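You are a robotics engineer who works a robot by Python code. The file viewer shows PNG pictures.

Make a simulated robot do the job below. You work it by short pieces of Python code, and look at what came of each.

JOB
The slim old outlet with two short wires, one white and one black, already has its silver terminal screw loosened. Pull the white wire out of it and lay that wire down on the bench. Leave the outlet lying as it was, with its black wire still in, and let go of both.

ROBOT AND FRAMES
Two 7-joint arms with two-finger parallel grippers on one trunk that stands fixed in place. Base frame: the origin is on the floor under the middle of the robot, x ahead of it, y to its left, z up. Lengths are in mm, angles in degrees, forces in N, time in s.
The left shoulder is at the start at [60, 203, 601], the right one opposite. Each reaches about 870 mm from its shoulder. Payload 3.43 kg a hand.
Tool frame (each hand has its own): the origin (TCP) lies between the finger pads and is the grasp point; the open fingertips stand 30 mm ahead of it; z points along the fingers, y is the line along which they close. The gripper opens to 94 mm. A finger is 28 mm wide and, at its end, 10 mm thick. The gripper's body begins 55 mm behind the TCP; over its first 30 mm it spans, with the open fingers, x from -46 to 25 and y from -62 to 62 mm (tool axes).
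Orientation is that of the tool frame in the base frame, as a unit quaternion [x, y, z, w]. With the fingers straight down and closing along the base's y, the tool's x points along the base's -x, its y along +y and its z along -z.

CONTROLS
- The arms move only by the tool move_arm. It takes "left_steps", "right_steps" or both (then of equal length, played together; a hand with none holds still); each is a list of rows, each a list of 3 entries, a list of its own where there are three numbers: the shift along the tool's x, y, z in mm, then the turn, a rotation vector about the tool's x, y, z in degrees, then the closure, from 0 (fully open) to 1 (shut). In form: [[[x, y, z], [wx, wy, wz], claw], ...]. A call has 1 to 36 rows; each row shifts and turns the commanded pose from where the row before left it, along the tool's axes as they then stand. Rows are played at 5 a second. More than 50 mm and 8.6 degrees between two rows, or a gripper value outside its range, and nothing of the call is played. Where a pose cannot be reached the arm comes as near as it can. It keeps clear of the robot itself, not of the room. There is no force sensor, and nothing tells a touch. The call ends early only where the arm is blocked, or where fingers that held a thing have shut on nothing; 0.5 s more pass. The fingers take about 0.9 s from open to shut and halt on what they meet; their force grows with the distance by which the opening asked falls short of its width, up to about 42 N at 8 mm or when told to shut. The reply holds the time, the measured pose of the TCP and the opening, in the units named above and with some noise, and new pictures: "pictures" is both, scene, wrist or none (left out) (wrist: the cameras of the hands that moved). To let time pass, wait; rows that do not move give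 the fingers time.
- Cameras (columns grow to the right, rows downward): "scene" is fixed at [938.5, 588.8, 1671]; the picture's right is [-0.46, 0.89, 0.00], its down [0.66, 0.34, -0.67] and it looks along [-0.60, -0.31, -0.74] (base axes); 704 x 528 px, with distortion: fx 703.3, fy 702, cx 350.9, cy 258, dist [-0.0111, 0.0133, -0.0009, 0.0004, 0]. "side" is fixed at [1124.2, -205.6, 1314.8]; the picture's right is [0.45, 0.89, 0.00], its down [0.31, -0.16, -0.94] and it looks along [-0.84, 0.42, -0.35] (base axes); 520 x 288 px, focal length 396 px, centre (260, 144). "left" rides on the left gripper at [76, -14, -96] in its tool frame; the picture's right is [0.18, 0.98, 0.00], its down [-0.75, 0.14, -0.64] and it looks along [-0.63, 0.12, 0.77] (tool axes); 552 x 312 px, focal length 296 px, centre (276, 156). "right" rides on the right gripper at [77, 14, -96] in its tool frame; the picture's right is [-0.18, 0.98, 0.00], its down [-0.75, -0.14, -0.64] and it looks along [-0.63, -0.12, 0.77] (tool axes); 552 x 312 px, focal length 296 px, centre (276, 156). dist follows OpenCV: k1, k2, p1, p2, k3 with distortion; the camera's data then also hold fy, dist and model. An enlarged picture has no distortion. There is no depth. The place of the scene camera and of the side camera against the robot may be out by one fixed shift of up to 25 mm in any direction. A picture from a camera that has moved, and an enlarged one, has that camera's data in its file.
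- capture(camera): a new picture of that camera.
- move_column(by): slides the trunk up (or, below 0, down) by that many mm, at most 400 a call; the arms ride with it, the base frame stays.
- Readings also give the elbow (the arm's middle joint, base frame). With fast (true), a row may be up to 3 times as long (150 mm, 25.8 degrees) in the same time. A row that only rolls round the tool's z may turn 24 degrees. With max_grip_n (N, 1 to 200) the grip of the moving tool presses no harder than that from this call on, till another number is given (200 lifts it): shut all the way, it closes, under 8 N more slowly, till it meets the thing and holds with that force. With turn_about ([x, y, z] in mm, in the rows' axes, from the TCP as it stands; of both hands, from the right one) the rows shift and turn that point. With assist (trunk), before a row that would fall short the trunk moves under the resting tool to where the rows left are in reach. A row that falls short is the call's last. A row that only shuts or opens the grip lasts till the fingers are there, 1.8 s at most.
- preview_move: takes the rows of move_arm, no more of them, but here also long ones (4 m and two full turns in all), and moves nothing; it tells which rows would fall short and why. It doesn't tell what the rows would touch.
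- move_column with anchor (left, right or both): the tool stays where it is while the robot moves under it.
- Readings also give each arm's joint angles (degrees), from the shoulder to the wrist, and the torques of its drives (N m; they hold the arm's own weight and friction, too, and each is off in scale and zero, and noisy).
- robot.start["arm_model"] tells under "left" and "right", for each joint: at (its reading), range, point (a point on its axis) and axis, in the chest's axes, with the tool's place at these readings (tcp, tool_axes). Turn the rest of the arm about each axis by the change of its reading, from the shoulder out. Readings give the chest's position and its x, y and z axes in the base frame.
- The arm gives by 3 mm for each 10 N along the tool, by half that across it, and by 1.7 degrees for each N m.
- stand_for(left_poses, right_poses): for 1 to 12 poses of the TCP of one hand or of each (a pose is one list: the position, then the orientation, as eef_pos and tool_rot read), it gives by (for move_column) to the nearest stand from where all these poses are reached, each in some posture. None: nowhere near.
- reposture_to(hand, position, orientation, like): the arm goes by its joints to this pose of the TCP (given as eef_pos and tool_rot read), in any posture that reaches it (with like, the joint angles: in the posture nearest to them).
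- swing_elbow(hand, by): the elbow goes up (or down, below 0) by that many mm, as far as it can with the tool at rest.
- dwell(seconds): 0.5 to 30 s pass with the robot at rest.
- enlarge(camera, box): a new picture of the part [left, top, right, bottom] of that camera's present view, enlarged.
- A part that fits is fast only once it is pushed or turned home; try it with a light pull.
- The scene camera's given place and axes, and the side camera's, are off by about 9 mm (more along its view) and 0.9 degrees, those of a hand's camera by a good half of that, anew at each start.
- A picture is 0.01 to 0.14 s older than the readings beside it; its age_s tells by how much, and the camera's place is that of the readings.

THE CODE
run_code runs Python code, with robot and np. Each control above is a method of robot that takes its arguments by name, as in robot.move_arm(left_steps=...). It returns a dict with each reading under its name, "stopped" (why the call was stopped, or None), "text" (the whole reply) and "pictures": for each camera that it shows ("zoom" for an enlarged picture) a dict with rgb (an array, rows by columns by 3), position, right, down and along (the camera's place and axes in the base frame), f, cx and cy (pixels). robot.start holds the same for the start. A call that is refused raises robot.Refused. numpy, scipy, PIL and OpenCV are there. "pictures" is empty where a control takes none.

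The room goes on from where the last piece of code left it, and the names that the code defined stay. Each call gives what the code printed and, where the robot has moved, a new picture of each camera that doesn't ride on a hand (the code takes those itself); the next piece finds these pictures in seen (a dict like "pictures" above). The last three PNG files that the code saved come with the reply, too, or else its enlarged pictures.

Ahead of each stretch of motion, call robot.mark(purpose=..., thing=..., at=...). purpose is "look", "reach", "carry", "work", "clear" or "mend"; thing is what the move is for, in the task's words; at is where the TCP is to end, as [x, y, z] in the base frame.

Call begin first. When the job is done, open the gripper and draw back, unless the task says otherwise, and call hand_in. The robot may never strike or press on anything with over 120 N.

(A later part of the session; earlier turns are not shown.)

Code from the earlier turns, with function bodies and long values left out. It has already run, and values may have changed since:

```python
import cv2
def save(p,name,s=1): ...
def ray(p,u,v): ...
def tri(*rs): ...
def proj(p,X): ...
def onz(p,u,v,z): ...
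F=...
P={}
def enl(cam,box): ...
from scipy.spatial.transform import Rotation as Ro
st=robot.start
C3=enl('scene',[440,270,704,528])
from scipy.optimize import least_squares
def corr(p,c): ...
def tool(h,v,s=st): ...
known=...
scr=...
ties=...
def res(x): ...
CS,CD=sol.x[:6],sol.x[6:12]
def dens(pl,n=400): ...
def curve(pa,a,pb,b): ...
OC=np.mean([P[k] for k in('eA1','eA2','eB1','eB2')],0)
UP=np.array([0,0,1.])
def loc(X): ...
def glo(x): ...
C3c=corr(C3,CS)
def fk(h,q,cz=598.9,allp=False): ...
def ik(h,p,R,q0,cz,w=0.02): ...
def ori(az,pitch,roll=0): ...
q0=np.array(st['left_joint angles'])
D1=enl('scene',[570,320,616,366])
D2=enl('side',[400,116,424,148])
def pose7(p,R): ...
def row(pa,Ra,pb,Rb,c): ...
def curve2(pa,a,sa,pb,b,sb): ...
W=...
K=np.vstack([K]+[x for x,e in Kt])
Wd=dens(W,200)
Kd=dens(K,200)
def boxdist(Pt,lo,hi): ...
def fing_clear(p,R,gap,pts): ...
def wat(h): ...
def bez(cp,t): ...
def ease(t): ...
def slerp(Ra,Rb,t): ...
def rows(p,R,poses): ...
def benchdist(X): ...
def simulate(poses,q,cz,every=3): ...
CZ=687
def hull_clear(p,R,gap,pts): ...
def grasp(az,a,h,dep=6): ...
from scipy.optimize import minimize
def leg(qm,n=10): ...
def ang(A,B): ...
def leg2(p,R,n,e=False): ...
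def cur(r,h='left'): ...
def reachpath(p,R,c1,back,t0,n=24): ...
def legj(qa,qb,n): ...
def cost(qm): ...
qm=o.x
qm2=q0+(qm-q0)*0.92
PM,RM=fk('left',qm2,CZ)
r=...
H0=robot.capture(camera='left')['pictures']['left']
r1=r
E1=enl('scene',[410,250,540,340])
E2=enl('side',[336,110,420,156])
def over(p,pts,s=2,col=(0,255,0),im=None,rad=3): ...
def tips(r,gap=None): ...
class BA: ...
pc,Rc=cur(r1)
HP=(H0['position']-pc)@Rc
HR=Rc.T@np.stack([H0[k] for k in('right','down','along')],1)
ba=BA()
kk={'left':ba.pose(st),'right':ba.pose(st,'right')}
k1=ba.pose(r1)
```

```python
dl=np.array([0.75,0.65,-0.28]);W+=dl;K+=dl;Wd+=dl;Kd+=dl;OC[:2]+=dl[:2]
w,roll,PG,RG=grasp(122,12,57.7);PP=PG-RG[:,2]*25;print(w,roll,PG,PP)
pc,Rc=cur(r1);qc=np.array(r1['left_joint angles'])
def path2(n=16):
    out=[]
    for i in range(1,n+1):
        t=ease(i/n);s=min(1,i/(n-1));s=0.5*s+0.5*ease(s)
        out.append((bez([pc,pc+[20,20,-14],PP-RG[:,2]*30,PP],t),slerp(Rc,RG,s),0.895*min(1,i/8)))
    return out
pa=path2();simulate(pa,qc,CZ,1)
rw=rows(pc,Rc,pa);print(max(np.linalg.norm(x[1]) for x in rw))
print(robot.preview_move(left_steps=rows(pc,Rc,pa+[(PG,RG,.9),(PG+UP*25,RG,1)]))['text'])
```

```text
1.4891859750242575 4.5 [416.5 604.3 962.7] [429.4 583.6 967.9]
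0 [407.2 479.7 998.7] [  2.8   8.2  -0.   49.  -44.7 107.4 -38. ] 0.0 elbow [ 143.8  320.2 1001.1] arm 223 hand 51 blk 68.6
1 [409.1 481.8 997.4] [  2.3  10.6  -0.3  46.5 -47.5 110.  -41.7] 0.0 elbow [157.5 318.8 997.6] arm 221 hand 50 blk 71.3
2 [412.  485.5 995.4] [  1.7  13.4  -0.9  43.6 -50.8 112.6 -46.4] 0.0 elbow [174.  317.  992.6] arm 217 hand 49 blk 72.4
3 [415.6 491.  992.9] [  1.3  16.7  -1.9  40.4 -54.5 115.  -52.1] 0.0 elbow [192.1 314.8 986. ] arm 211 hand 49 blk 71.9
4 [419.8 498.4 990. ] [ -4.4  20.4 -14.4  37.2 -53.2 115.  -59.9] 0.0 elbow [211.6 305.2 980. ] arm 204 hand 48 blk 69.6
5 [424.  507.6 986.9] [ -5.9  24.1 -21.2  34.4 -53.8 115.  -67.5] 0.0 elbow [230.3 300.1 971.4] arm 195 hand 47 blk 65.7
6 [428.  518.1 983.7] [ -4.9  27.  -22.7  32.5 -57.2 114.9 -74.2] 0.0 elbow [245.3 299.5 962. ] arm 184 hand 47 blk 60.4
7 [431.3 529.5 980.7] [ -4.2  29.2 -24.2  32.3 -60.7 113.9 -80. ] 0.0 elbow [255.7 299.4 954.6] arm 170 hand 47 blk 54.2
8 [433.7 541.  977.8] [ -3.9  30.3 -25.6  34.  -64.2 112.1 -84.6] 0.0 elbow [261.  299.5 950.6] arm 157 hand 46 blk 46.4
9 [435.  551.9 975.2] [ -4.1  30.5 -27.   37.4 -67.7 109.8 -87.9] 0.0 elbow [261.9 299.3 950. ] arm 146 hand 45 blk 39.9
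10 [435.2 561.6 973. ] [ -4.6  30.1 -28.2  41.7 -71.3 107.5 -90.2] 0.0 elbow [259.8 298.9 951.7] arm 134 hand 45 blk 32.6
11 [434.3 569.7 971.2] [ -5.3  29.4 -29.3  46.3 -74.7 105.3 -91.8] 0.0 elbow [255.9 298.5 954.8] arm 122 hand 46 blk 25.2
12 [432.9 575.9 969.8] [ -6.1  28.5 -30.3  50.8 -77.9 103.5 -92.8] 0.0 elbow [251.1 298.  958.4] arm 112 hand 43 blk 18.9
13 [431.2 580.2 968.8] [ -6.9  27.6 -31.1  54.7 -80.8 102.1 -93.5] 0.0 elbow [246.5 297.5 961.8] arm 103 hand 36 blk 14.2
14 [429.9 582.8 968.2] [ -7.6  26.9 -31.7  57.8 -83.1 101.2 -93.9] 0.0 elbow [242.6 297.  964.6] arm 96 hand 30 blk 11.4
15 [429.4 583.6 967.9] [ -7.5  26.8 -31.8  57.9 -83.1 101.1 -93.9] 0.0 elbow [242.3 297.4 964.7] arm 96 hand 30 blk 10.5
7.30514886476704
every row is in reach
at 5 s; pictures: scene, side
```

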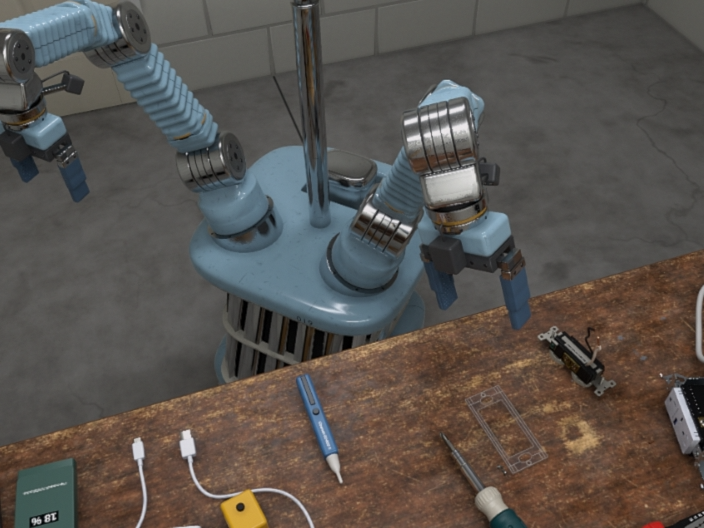

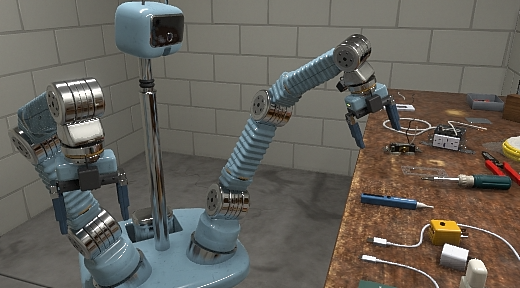

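```python
def path2(n=18):
    out=[]
    for i in range(1,n+1):
        t=ease(i/n)
        R=Ro.from_rotvec(np.radians(7)*np.sin(np.pi*t)*np.array([0.2,-0.8,-0.55])).as_matrix()@slerp(Rc,RG,t)
        out.append((bez([pc,pc+[10,28,-24],PP-RG[:,2]*22,PP],t),R,0.895*min(1,i/7)))
    return out
pa=path2();simulate(pa,qc,CZ,2)
rw=rows(pc,Rc,pa);print(max(np.linalg.norm(x[1]) for x in rw))
pv=robot.preview_move(left_steps=rows(pc,Rc,pa+[(PG,RG,.9),(PG+UP*25,RG,1)]))['text'];print(pv)
if pv.startswith('every'):
    robot.mark(purpose='reach',thing='white wire',at=[float(v) for v in PG])
    r2=robot.move_arm(left_steps=rw,pictures='wrist');print(r2['text'])
    H1=robot.capture(camera='left')['pictures']['left']
    p2,R2=cur(r2);print('err',(p2-PP)@RG,np.degrees(Ro.from_matrix(RG.T@R2).as_rotvec()))
    def tips(r):
        g=r['left_finger_gap']/2+ba.g[1]
        return np.array([tool('left',[x*ba.g[0],y*g,ba.g[2]],r) for x in(-1,1) for y in(-1,1)])
    save(over(ba.hand(H1,p2,R2),np.vstack([tips(r2),W,K]),3),'h1.png')
    E3=enl('scene',[520,305,640,405]);save(over(corr(E3,ba.c[0]),np.vstack([tips(r2),W,K])),'e3.png')
```

```text
0 [406.8 479.8 998.6] [  3.3   6.7  -0.   50.8 -42.9 105.2 -36. ] 0.0 elbow [ 134.9  321.2 1003. ] arm 223 hand 51 blk 69.2
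2 [408.9 485.7 994.2] [  3.3   8.3  -0.3  50.1 -45.6 106.3 -40.3] 0.0 elbow [ 144.1  321.  1000.8] arm 217 hand 50 blk 74.1
4 [413.4 497.6 987.7] [  3.1  11.   -0.9  48.9 -50.6 107.5 -47.8] 0.0 elbow [160.2 320.5 996.1] arm 207 hand 47 blk 73.2
6 [419.5 514.8 981.3] [  2.9  14.7  -2.3  47.5 -57.8 108.5 -57.3] 0.0 elbow [181.2 319.5 988.8] arm 193 hand 45 blk 66.4
8 [426.  535.  976.3] [  2.7  19.   -4.6  46.3 -66.1 108.8 -67.7] 0.0 elbow [204.4 318.1 978.9] arm 174 hand 41 blk 49.7
10 [430.7 554.3 972.8] [  2.7  22.7  -7.7  46.5 -74.5 108.5 -77.6] 0.0 elbow [224.4 317.2 968.4] arm 152 hand 40 blk 37.3
12 [432.4 569.5 970.5] [  2.6  24.9 -10.7  49.3 -81.9 107.6 -85.6] 0.0 elbow [235.6 317.1 961.5] arm 129 hand 43 blk 24.7
14 [431.4 578.9 968.9] [  2.4  25.4 -13.1  53.8 -87.7 106.6 -90.8] 0.0 elbow [237.7 317.4 960. ] arm 109 hand 41 blk 15.4
16 [429.7 583.1 968.1] [  2.1  25.1 -14.4  57.3 -91.  106.1 -93.3] 0.0 elbow [236.  317.6 961. ] arm 98 hand 31 blk 11.1
17 [429.4 583.6 967.9] [  2.   25.  -14.5  57.9 -91.5 106.  -93.7] 0.0 elbow [235.6 317.7 961.3] arm 96 hand 30 blk 10.5
7.457056571292629
every row is in reach
t: 8.9
left_eef_pos: [431.7, 583.5, 968.5]
left_tool_rot: [0.401, 0.664, 0.285, -0.562]
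left_finger_gap: 10.3
left_joint angles: [1.4, 24.4, -14.8, 58.6, -91.6, 106.1, -93.2]
left_joint torques: [-6.37, -15.76, 0.66, -6.07, -0.78, 0.08, -0.08]
left_elbow: [235.6, 319.1, 964.2]
right_eef_pos: [425.7, -202.7, 944.1]
right_tool_rot: [-0.001, 1.0, -0.001, -0.001]
right_finger_gap: 94.0
right_joint angles: [-22.5, 9.6, 1.5, 68.2, -19.7, 109.4, 18.5]
right_joint torques: [-3.74, -6.59, 2.38, -6.1, 0.02, 0.1, 0.01]
right_elbow: [144.4, -282.7, 1014.9]
left joints allow a turn about the tool's z of: [70.0, -260.0]
trunk travel left (down, up): [-244.0, 6.0]
chest position: [0.9, 0.9, 688.8]
chest axes: [[1.0, 0.0, -0.0024], [0.0, 1.0, -0.0006], [0.0024, 0.0006, 1.0]]
err [ 0.4  1.8 -1.4] [-0.   0.2 -0.3]
at 9 s; pictures: scene, side, h1.png, e3.png
```

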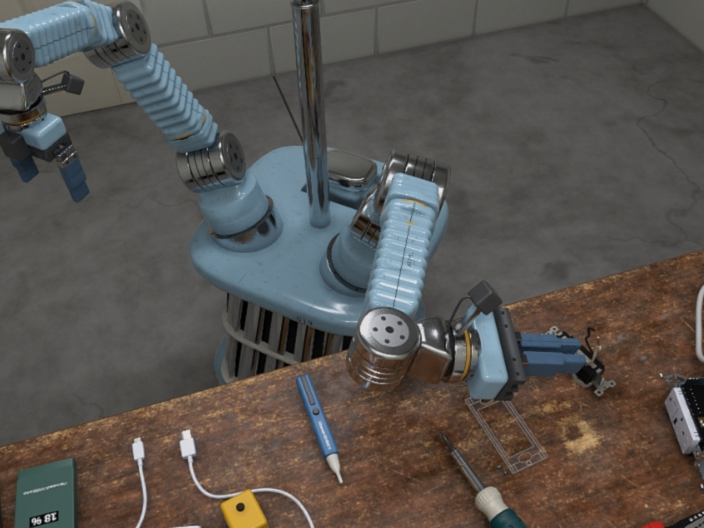

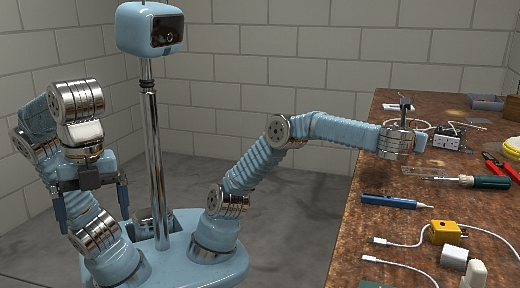

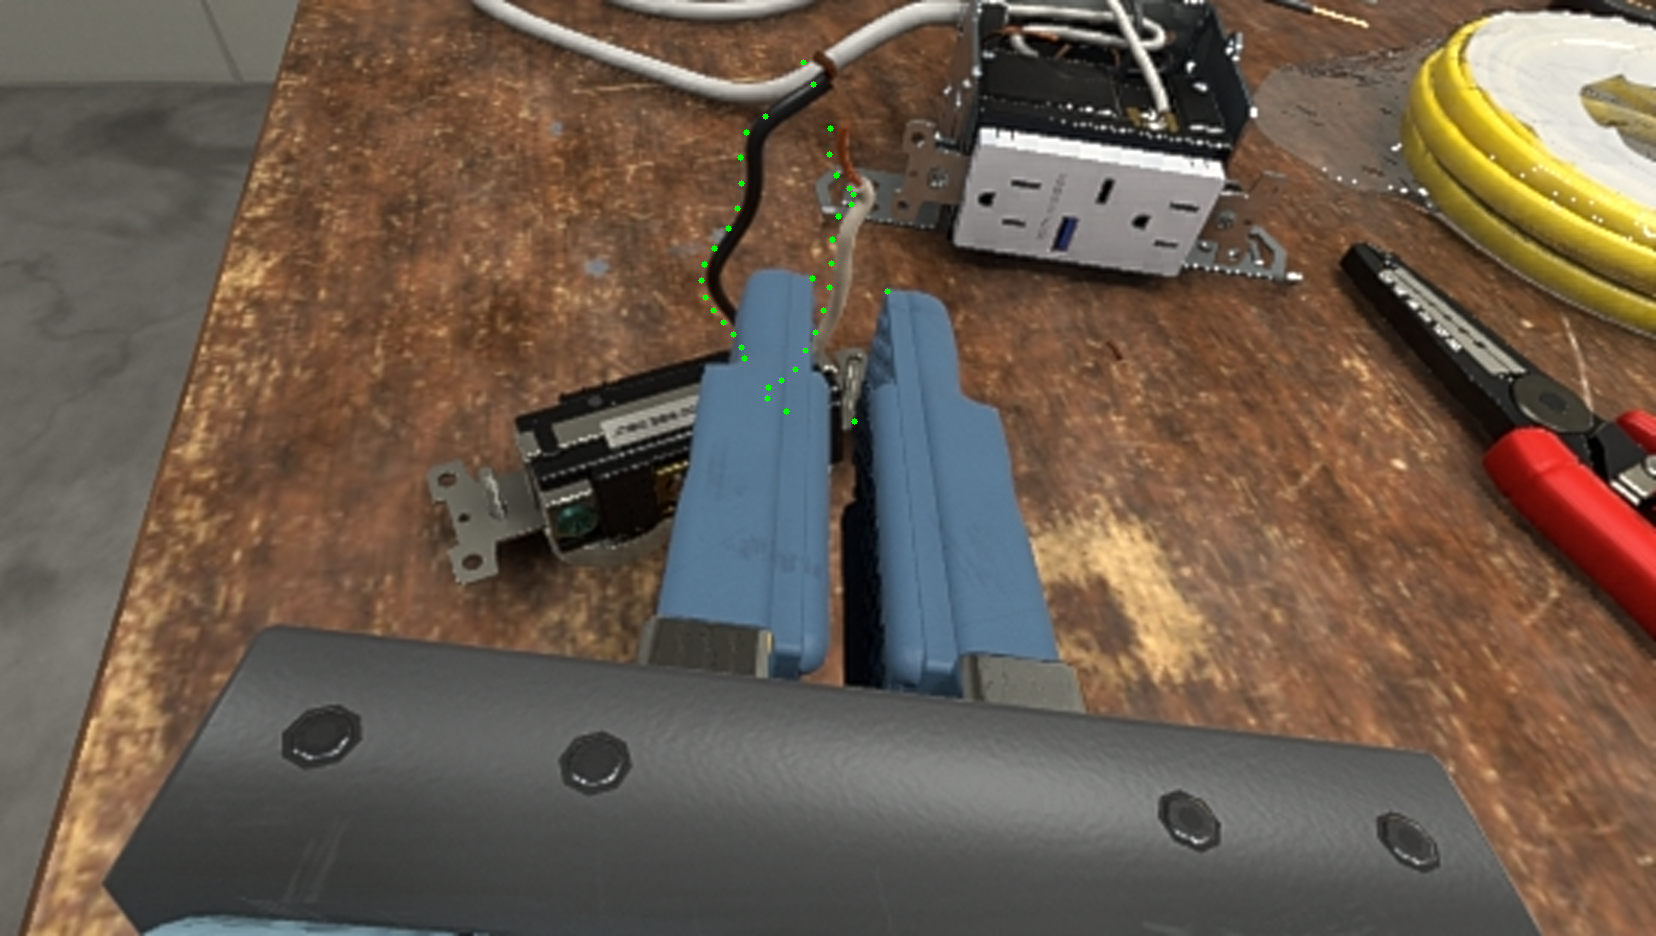

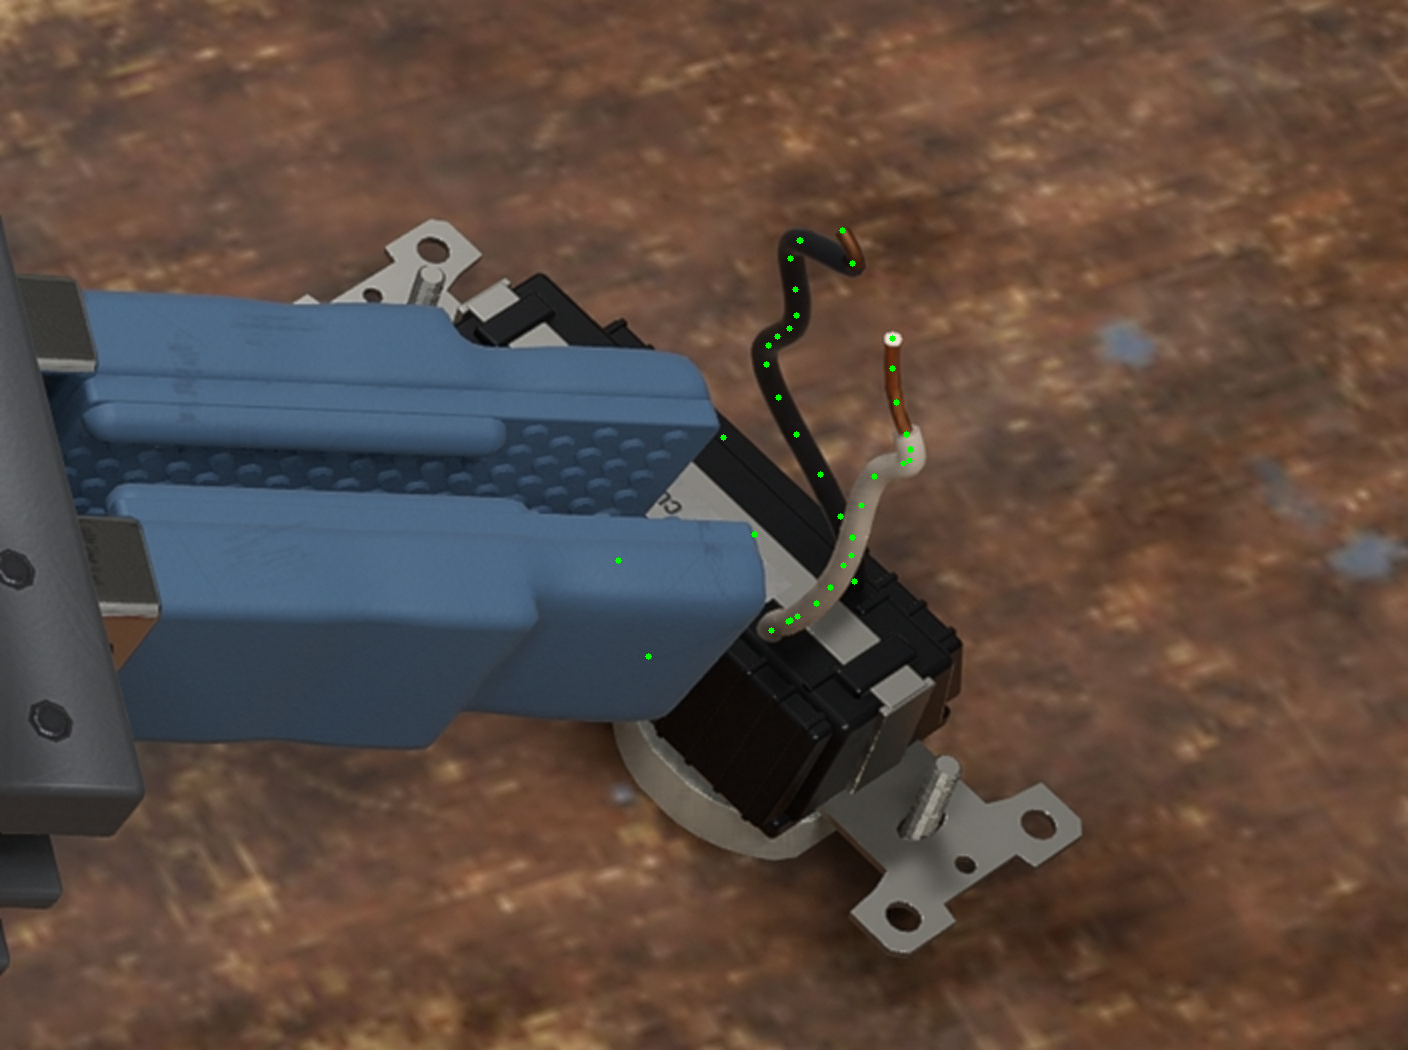

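```python
H2=enl('left',[130,5,330,200]);save(H2,'h2.png',3)
H3=enl('left',[220,10,330,150]);save(H3,'h3.png',3)
print({a:b for a,b in H2.items() if a!='rgb'},H1['position'],H3['position'])
```

```text
{'position': array([ 464.9,  511. , 1065. ]), 'right': array([0.8, 0.5, 0.1]), 'down': array([ 0.5, -0.6, -0.6]), 'along': array([-0.3,  0.6, -0.8]), 'f': 473.8, 'cx': 349.6, 'cy': 241.6, 'age_s': 0.029} [ 464.9  511.  1065. ] [ 464.9  511.  1065. ]
at 9 s; pictures: h2.png, h3.png
```

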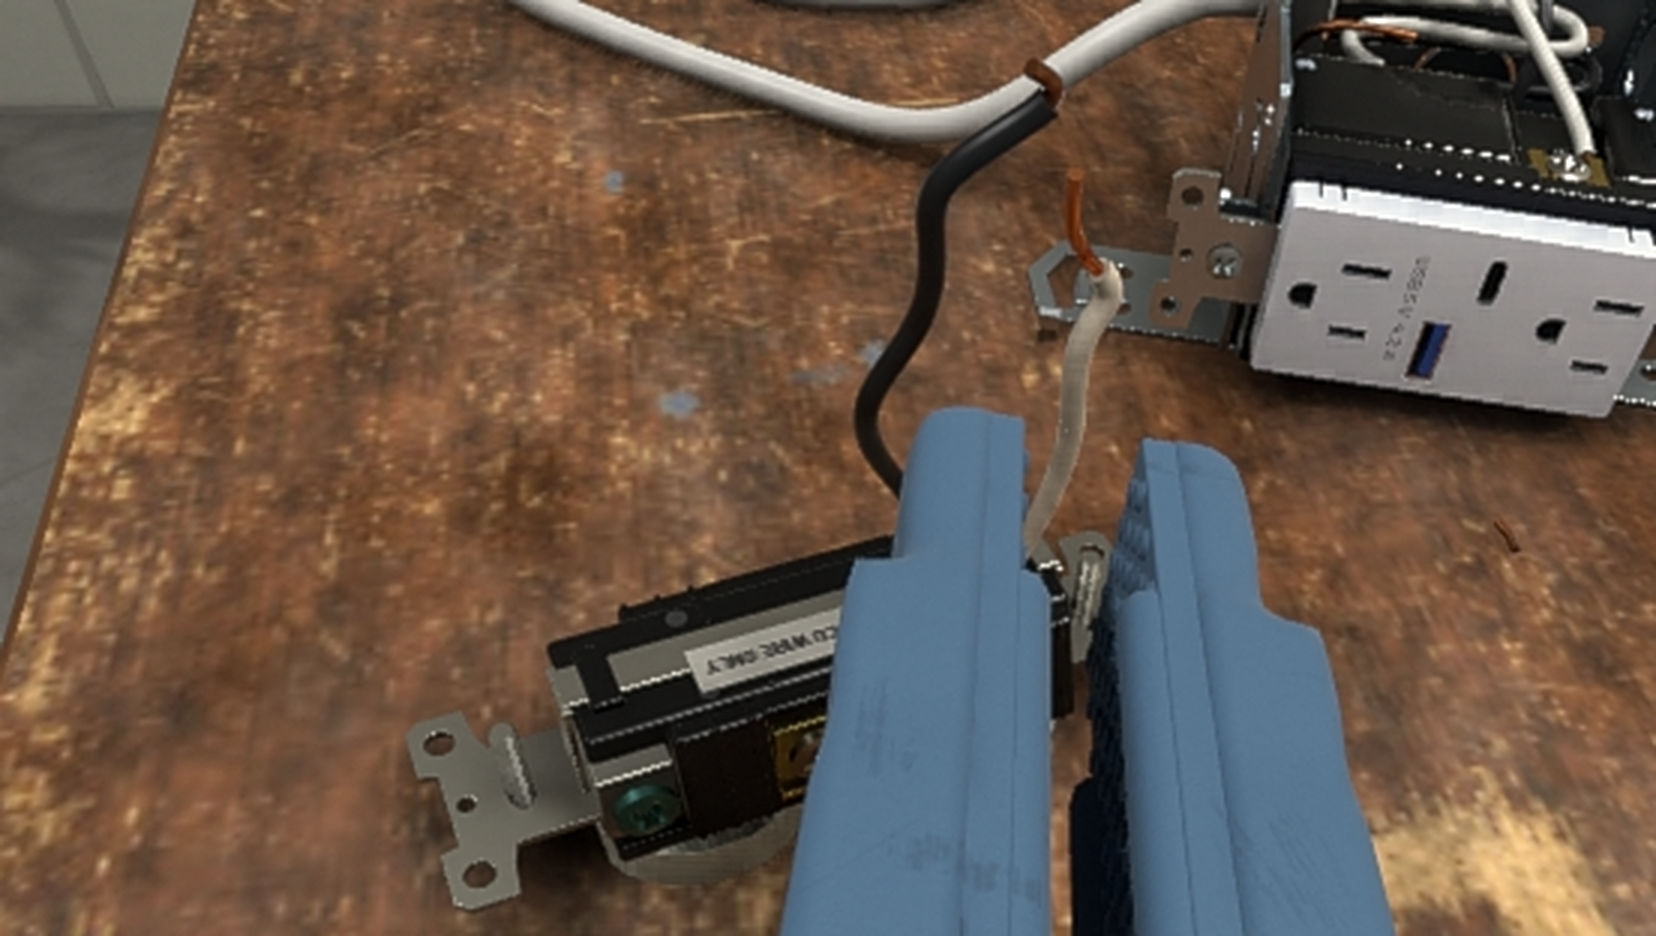

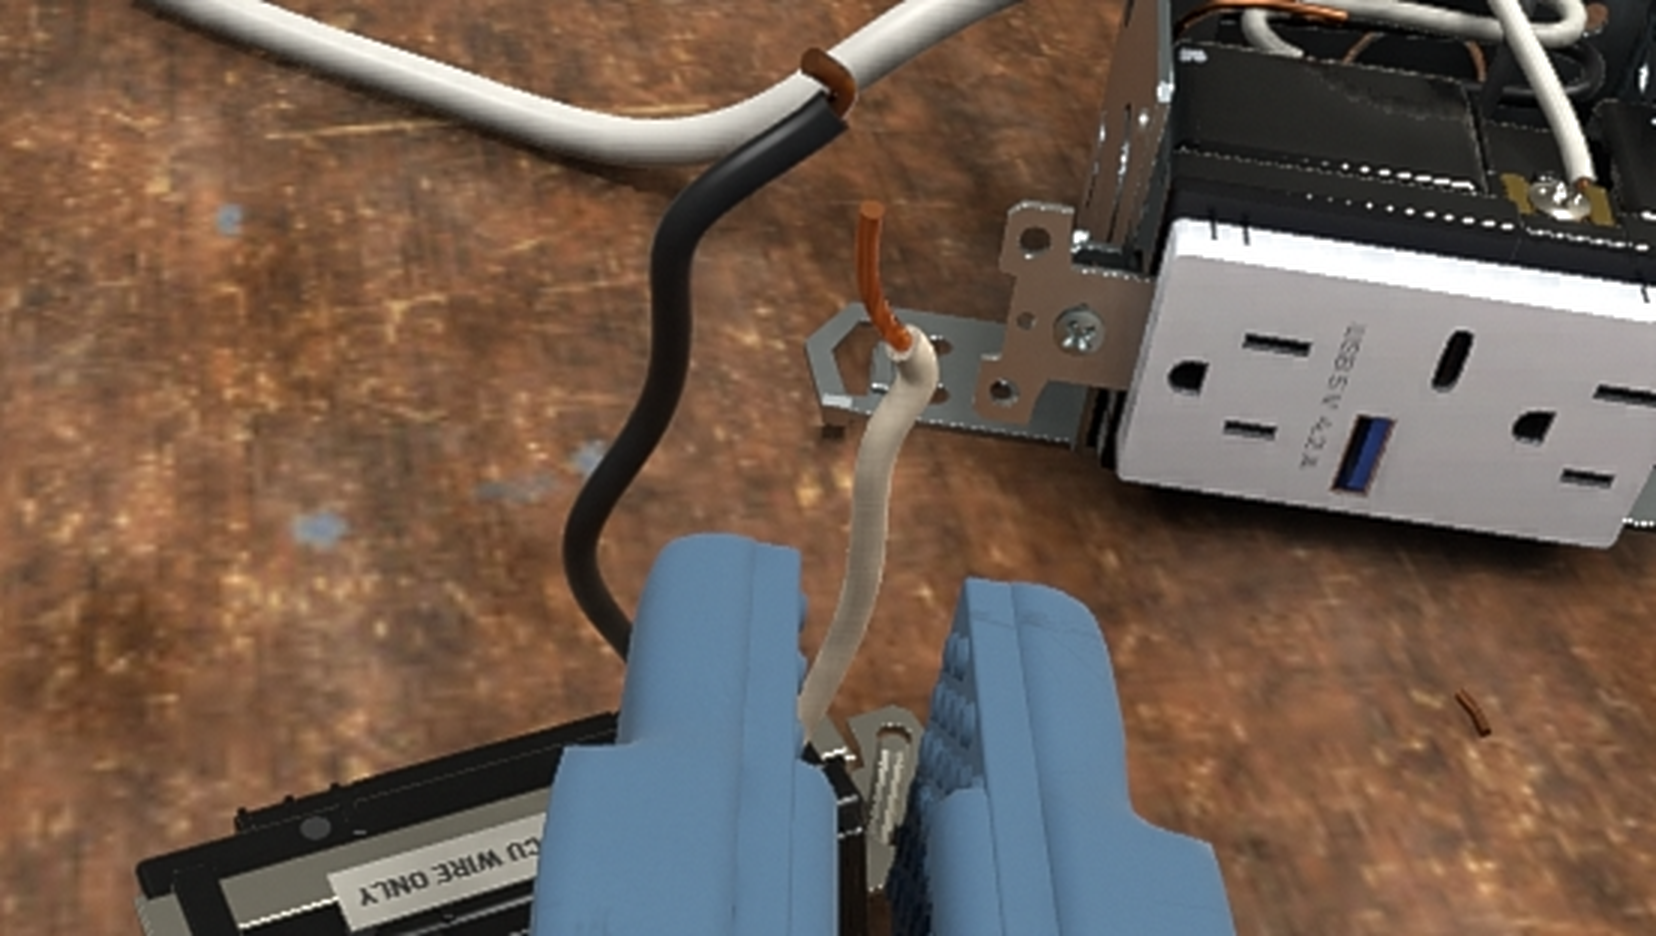

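```python
k2=ba.pose(r2)
for n,uv in dict(eA1=(479,874),eA2=(438,742),scrA=(500,733),green=(645,810)).items(): ba.add(2,H2,3,n,uv,k2,0.3 if n[0]=='e' else 0.6)
for n,uv in dict(wtip=(871,209),wins=(901,343),btip=(806,60),scrB=(895,750)).items(): ba.add(2,H3,3,n,uv,k2,0.6 if n=='scrB' else 0.2)
ba.add(2,H3,3,('t',1,-1,10.3),(800,549),k2,0.2);ba.add(2,H3,3,('t',1,1,10.3),(967,578),k2,0.2)
ba.add(0,E3,2,('t',1,-1,10.3),(719,425),k2,0.3);ba.add(0,E3,2,('t',1,1,10.3),(749,523),k2,0.3)
ba.add(0,E3,2,('s',1,1),(15,568),k2,0.3);ba.add(0,E3,2,('s',1,2),(51,721),k2,0.3)
ba.solve()
pt,Rt=ba.ps[k2]
sh=np.mean([ba.X[k]-P[k] for k in('wtip','wins','went','btip')],0)-dl;print('shift',np.round(sh,2).tolist())
# retrace the white wire from scene + side + hand camera
Hc=ba.cam(2,H3,k2);Sc=corr(D1,ba.c[0]);Dc=corr(D2,ba.c[1])
wl=[(Hc,3,[(800,745),(815,706),(836,665),(854,620),(864,575),(869,520),(873,470),(885,430),(905,398),(918,370),(912,350),(901,343),(880,312),(869,270),(871,209)]),
(Sc,2,[(553,1022),(590,1008),(630,985),(670,955),(700,910),(722,860),(738,805),(752,750),(772,700),(795,678),(830,672),(858,660),(858,630),(846,598),(828,545),(818,480),(818,396)]),
(Dc,3,[(733,778),(738,757),(765,727),(795,690),(820,645),(842,598),(860,545),(871,490),(875,435),(880,385),(895,352),(918,325),(920,305),(911,290),(888,262),(875,222),(876,175)])]
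def snap(X):
    def f(v):
        Y=np.r_[v,X[2]];r=[]
        for c,s,pl in wl:
            d=dens(pl,3000)/s-proj(c,Y);r.append(np.linalg.norm(d,axis=1).min()*((Y-c['position'])@c['along'])/c['f'])
        return sum(x*x for x in r)+0.02*((v-X[:2])**2).sum()
    return np.r_[minimize(f,X[:2],method='Nelder-Mead',options=dict(initial_simplex=[X[:2],X[:2]+[.5,0],X[:2]+[0,.5]])).x,X[2]]
W2=np.array([snap(x+sh) for x in dens(W,30)]);K2=K+sh
print(np.c_[(W2-pt)@Rt,loc(W2)]);print((K2-pt)@Rt)
save(over(Hc,np.vstack([W2,K2]),3),'h3.png')
```

```text
rms 0.48954766151106405 max 3.793526367661746 [2.63, 3.9, -21.92, -0.87, -0.44, -0.23, 9.28, -9.55, -6.13, 0.24, 0.29, 0.2, 2.47, -1.93, 1.11, -0.01, -0.1, 0.22, 13.44, 1.0, 29.84, 24.28, 21.52, 39.34, -64.31] 
poses [[ 0.3  0.9 -0.5  0.1 -0.1  0.1]
 [ 0.1 -0.   0.   0.1  0.1 -0. ]
 [ 0.3 -0.3  0.6  0.   0.  -0. ]
 [-0.7 -0.6 -0.1 -0.2  0.1  0.1]]
shift [0.81, 0.26, 0.63]
[[-29.1  -4.9  63.8  24.1  -2.9  27.2]
 [-27.4  -4.3  62.4  24.2  -4.1  29.1]
 [-25.6  -3.7  60.8  24.3  -5.6  31.1]
 [-23.8  -3.1  59.1  24.4  -7.   33.2]
 [-21.9  -2.5  57.2  24.4  -8.7  35.4]
 [-20.   -1.8  55.2  24.4 -10.5  37.6]
 [-17.9  -1.2  53.4  24.4 -12.   40. ]
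 [-15.4  -0.8  53.6  25.3 -11.7  42.4]
 [-12.9  -0.3  53.4  26.  -11.7  44.8]
 [-10.5   0.2  53.   26.6 -12.   47.2]
 [ -8.1   0.5  52.3  27.  -12.4  49.7]
 [ -5.6   0.8  51.7  27.4 -12.6  52.2]
 [ -3.2   1.   51.   27.6 -13.   54.7]
 [ -0.8   0.9  50.4  27.7 -13.2  57.2]
 [  1.6   0.9  49.6  27.7 -13.4  59.7]
 [  4.1   0.6  49.   27.6 -13.5  62.2]
 [  6.5   0.3  48.3  27.4 -13.6  64.7]
 [  8.9  -0.   47.6  27.2 -13.7  67.2]
 [ 11.3  -0.3  47.1  27.1 -13.6  69.8]
 [ 13.7  -0.4  46.8  27.3 -13.6  72.2]
 [ 15.7  -0.2  47.   27.9 -13.2  74.1]
 [ 18.    0.6  47.4  29.2 -12.9  76.2]
 [ 20.3   1.3  47.2  30.1 -13.   78.4]
 [ 22.5   0.8  46.2  29.5 -13.3  80.7]
 [ 24.1  -0.8  44.9  27.8 -13.4  82.7]
 [ 25.7  -2.3  43.9  26.3 -13.4  84.6]
 [ 27.7  -3.4  42.9  25.2 -13.5  86.8]
 [ 29.8  -4.3  41.9  24.3 -13.5  89.2]
 [ 32.1  -4.7  40.9  23.9 -13.9  91.6]
 [ 34.4  -5.   39.8  23.5 -14.3  94.1]]
[[-29.  -12.7  69.8]
 [-25.  -13.7  67.6]
 [-19.9 -15.8  64.3]
 [-14.7 -18.   59.9]
 [ -9.5 -20.1  55. ]
 [ -4.2 -21.7  50.6]
 [  1.1 -22.5  46.7]
 [  5.6 -22.2  44.7]
 [  9.7 -20.8  43.3]
 [ 14.4 -18.9  41.8]
 [ 19.  -17.7  40.1]
 [ 24.4 -17.5  37.2]
 [ 29.6 -18.1  34.2]
 [ 33.8 -17.6  33. ]
 [ 37.4 -15.2  30.6]
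 [ 42.5  -9.3  32.3]
 [ 45.7 -11.2  30.1]]
at 9 s; pictures: h3.png
```

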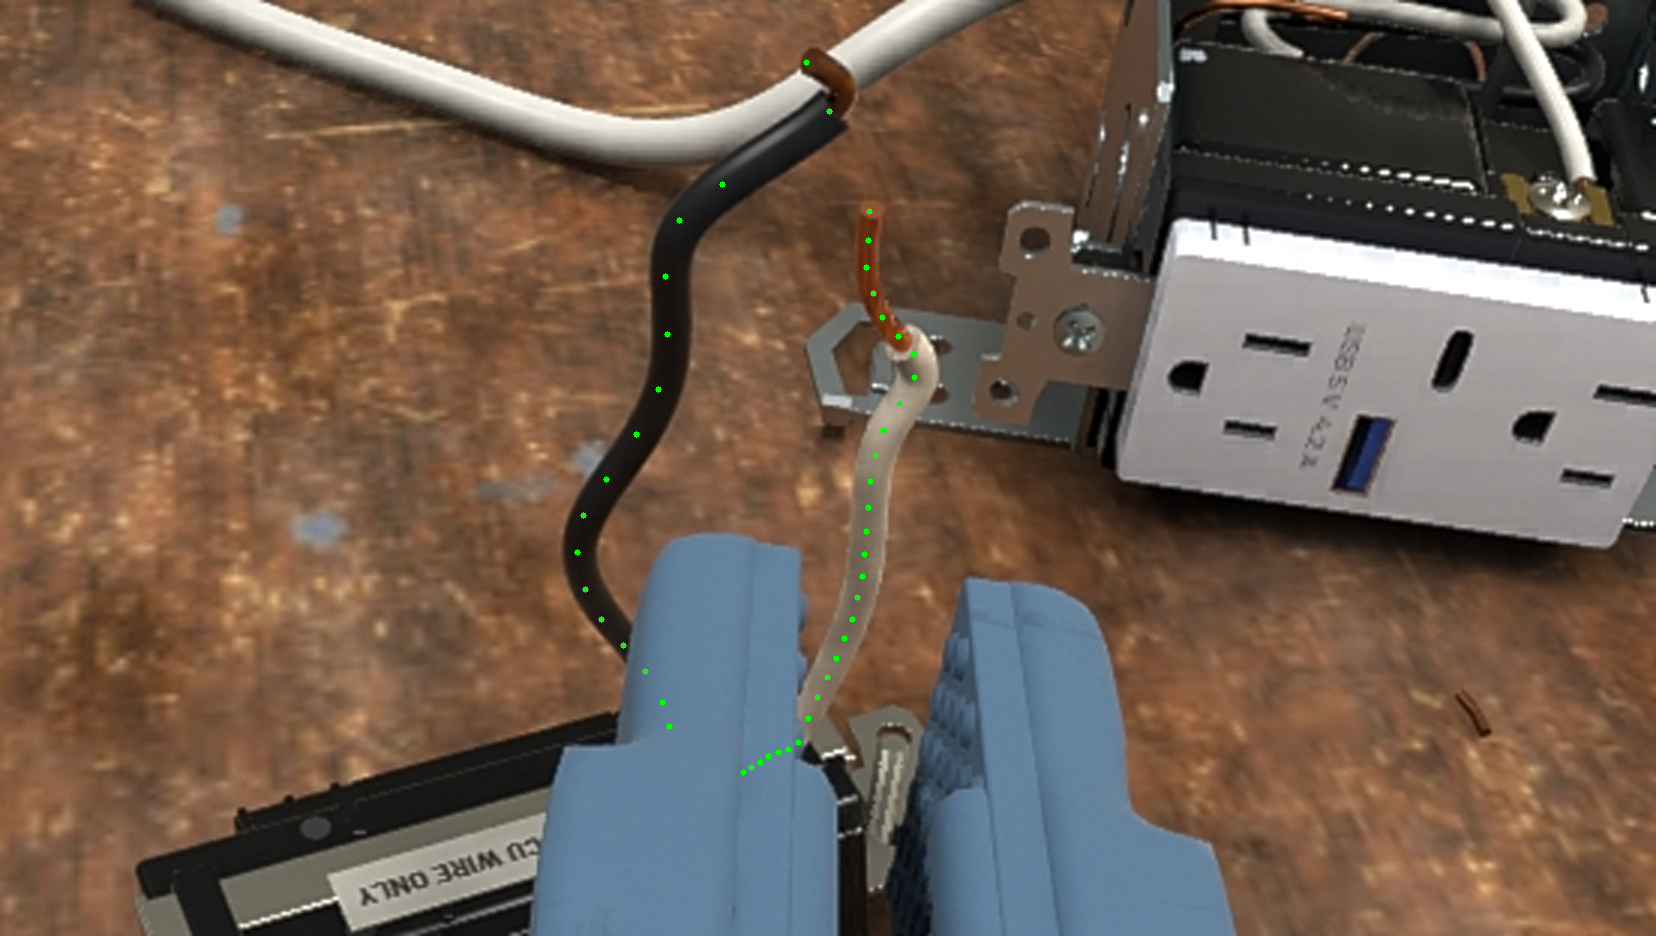

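```python
W2=np.vstack([[x+sh for x in dens(W,30) if x[2]+sh[2]<941.5],W2[W2[:,2]>=941.5]]);W=W2;K=K2;Wd=dens(W,200);Kd=dens(K,200)
def line(d,n,c):
    e=np.diff([ease(i/n) for i in range(n+1)]);return [[[float(v) for v in np.array(d)*s],[0,0,0],c] for s in e]
r3=robot.move_arm(left_steps=line([0,0.25,26.5],5,0.895));print(r3['text'])
p3,R3=cur(r3);print((p3-p2)@R2)
H4=enl('left',[220,10,330,150]);E4=enl('scene',[520,305,640,405])
pe=pt+Rt@[0,0.25,26.5]
save(over(ba.hand(H4,pe,Rt),np.vstack([W,K]),3),'h4.png')
tp=np.array([pe+Rt@[x*ba.g[0],y*6.15,ba.g[2]] for x in(-1,1) for y in(-1,1)])
save(over(corr(E4,ba.c[0]),tp),'e4.png')
```

```text
t: 10.3
left_eef_pos: [417.6, 606.1, 963.4]
left_tool_rot: [0.402, 0.665, 0.285, -0.561]
left_finger_gap: 10.3
left_joint angles: [3.7, 22.8, -15.5, 60.6, -91.0, 103.1, -92.4]
left_joint torques: [-6.28, -16.35, 0.8, -6.28, -0.83, -0.11, -0.08]
left_elbow: [226.0, 325.5, 968.4]
right_eef_pos: [425.6, -202.6, 944.1]
right_tool_rot: [-0.001, 1.0, -0.001, -0.001]
right_finger_gap: 94.0
right_joint angles: [-22.5, 9.7, 1.5, 68.2, -19.7, 109.4, 18.5]
right_joint torques: [-3.7, -6.79, 2.57, -6.08, 0.02, 0.07, 0.03]
right_elbow: [144.4, -282.7, 1014.9]
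left joints allow a turn about the tool's z of: [80.0, -260.0]
trunk travel left (down, up): [-244.0, 6.0]
chest position: [0.8, 1.0, 688.9]
chest axes: [[1.0, 0.0, -0.0022], [0.0, 1.0, -0.0007], [0.0022, 0.0007, 1.0]]
[ 0.5 -0.  27.1]
at 10 s; pictures: scene, side, h4.png, e4.png
```

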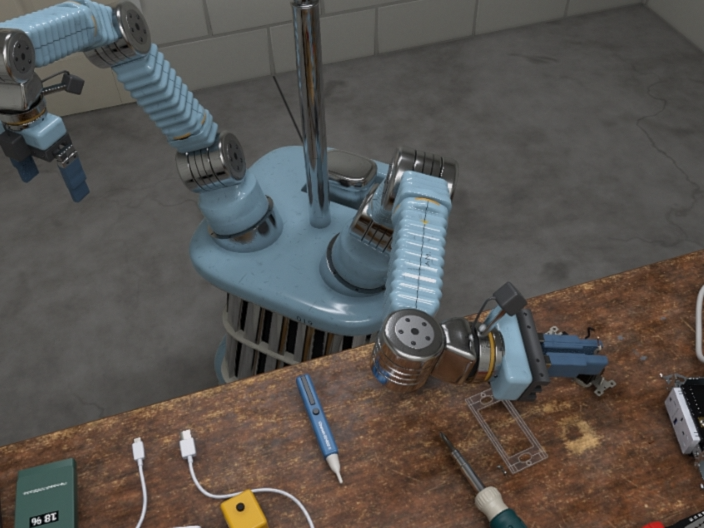

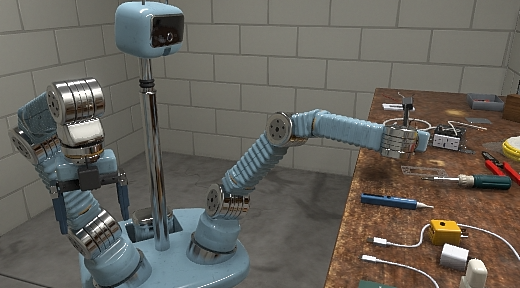

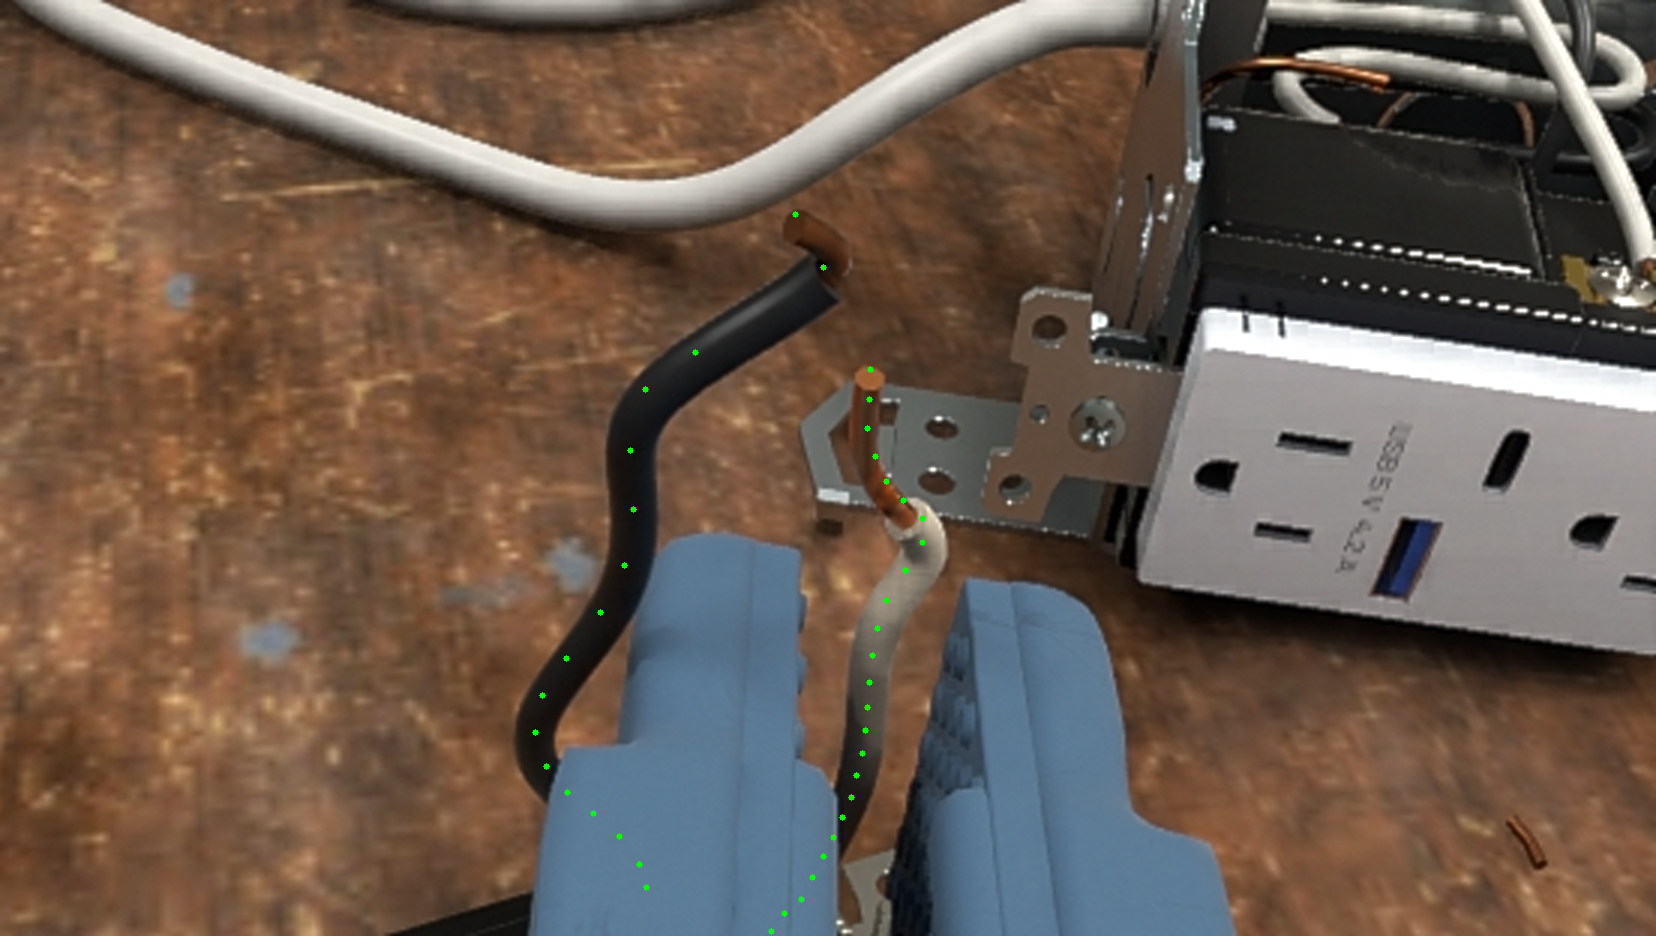

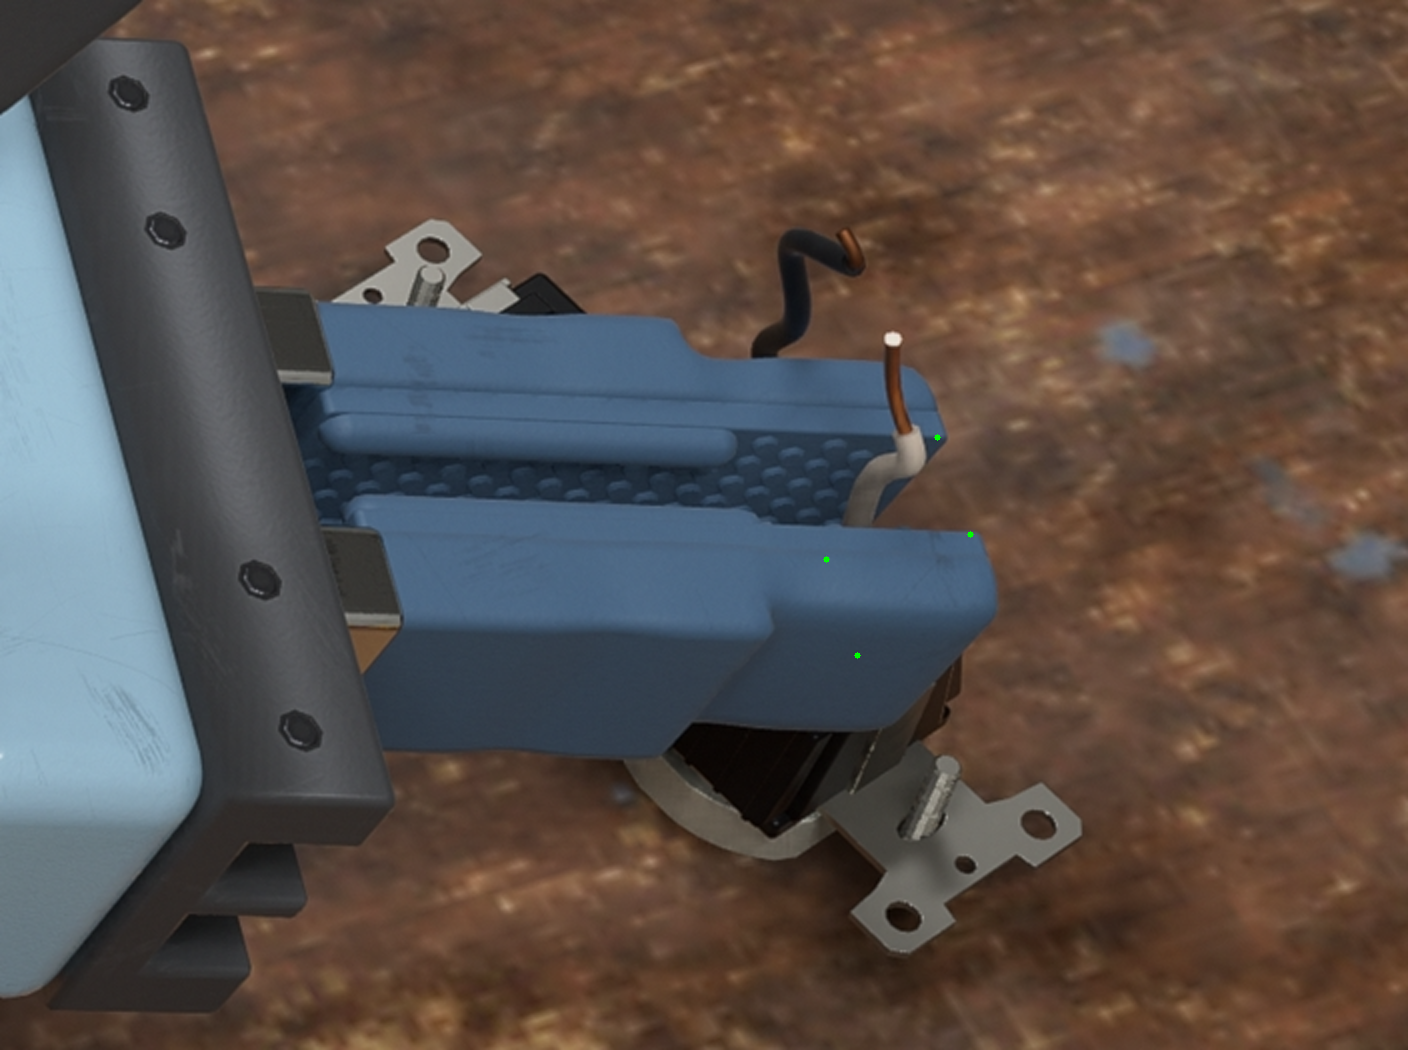

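```python
r4=robot.move_arm(left_steps=[[[0,0,0],[0,0,0],1.0]],max_grip_n=15);print(r4['text'])
H5=enl('left',[130,5,370,250]);E5=enl('scene',[520,305,640,405])
save(H5,'h5.png',3)
ref=np.array([ba.X[k] for k in('eA1','eA2','eB1','eB2','scrA','scrB','wtip','btip')])
save(over(corr(E5,ba.c[0]),ref),'e5.png')
```

```text
t: 11.5
left_eef_pos: [417.7, 605.8, 963.9]
left_tool_rot: [0.403, 0.663, 0.286, -0.562]
left_finger_gap: 3.2
left_joint angles: [3.6, 22.6, -15.5, 60.8, -91.1, 102.9, -92.5]
left_joint torques: [-6.07, -14.5, 1.15, -5.62, -0.42, -0.02, 0.03]
left_elbow: [226.0, 325.5, 968.4]
right_eef_pos: [425.5, -202.9, 944.1]
right_tool_rot: [-0.001, 1.0, -0.001, -0.001]
right_finger_gap: 94.0
right_joint angles: [-22.5, 9.7, 1.5, 68.2, -19.7, 109.4, 18.5]
right_joint torques: [-3.8, -6.61, 2.35, -6.19, 0.0, 0.07, 0.02]
right_elbow: [144.4, -282.7, 1014.9]
left joints allow a turn about the tool's z of: [80.0, -260.0]
trunk travel left (down, up): [-244.0, 6.0]
chest position: [0.7, 0.8, 688.9]
chest axes: [[1.0, 0.0, -0.0021], [0.0, 1.0, -0.0004], [0.0021, 0.0004, 1.0]]
at 12 s; pictures: scene, side, h5.png, e5.png
```

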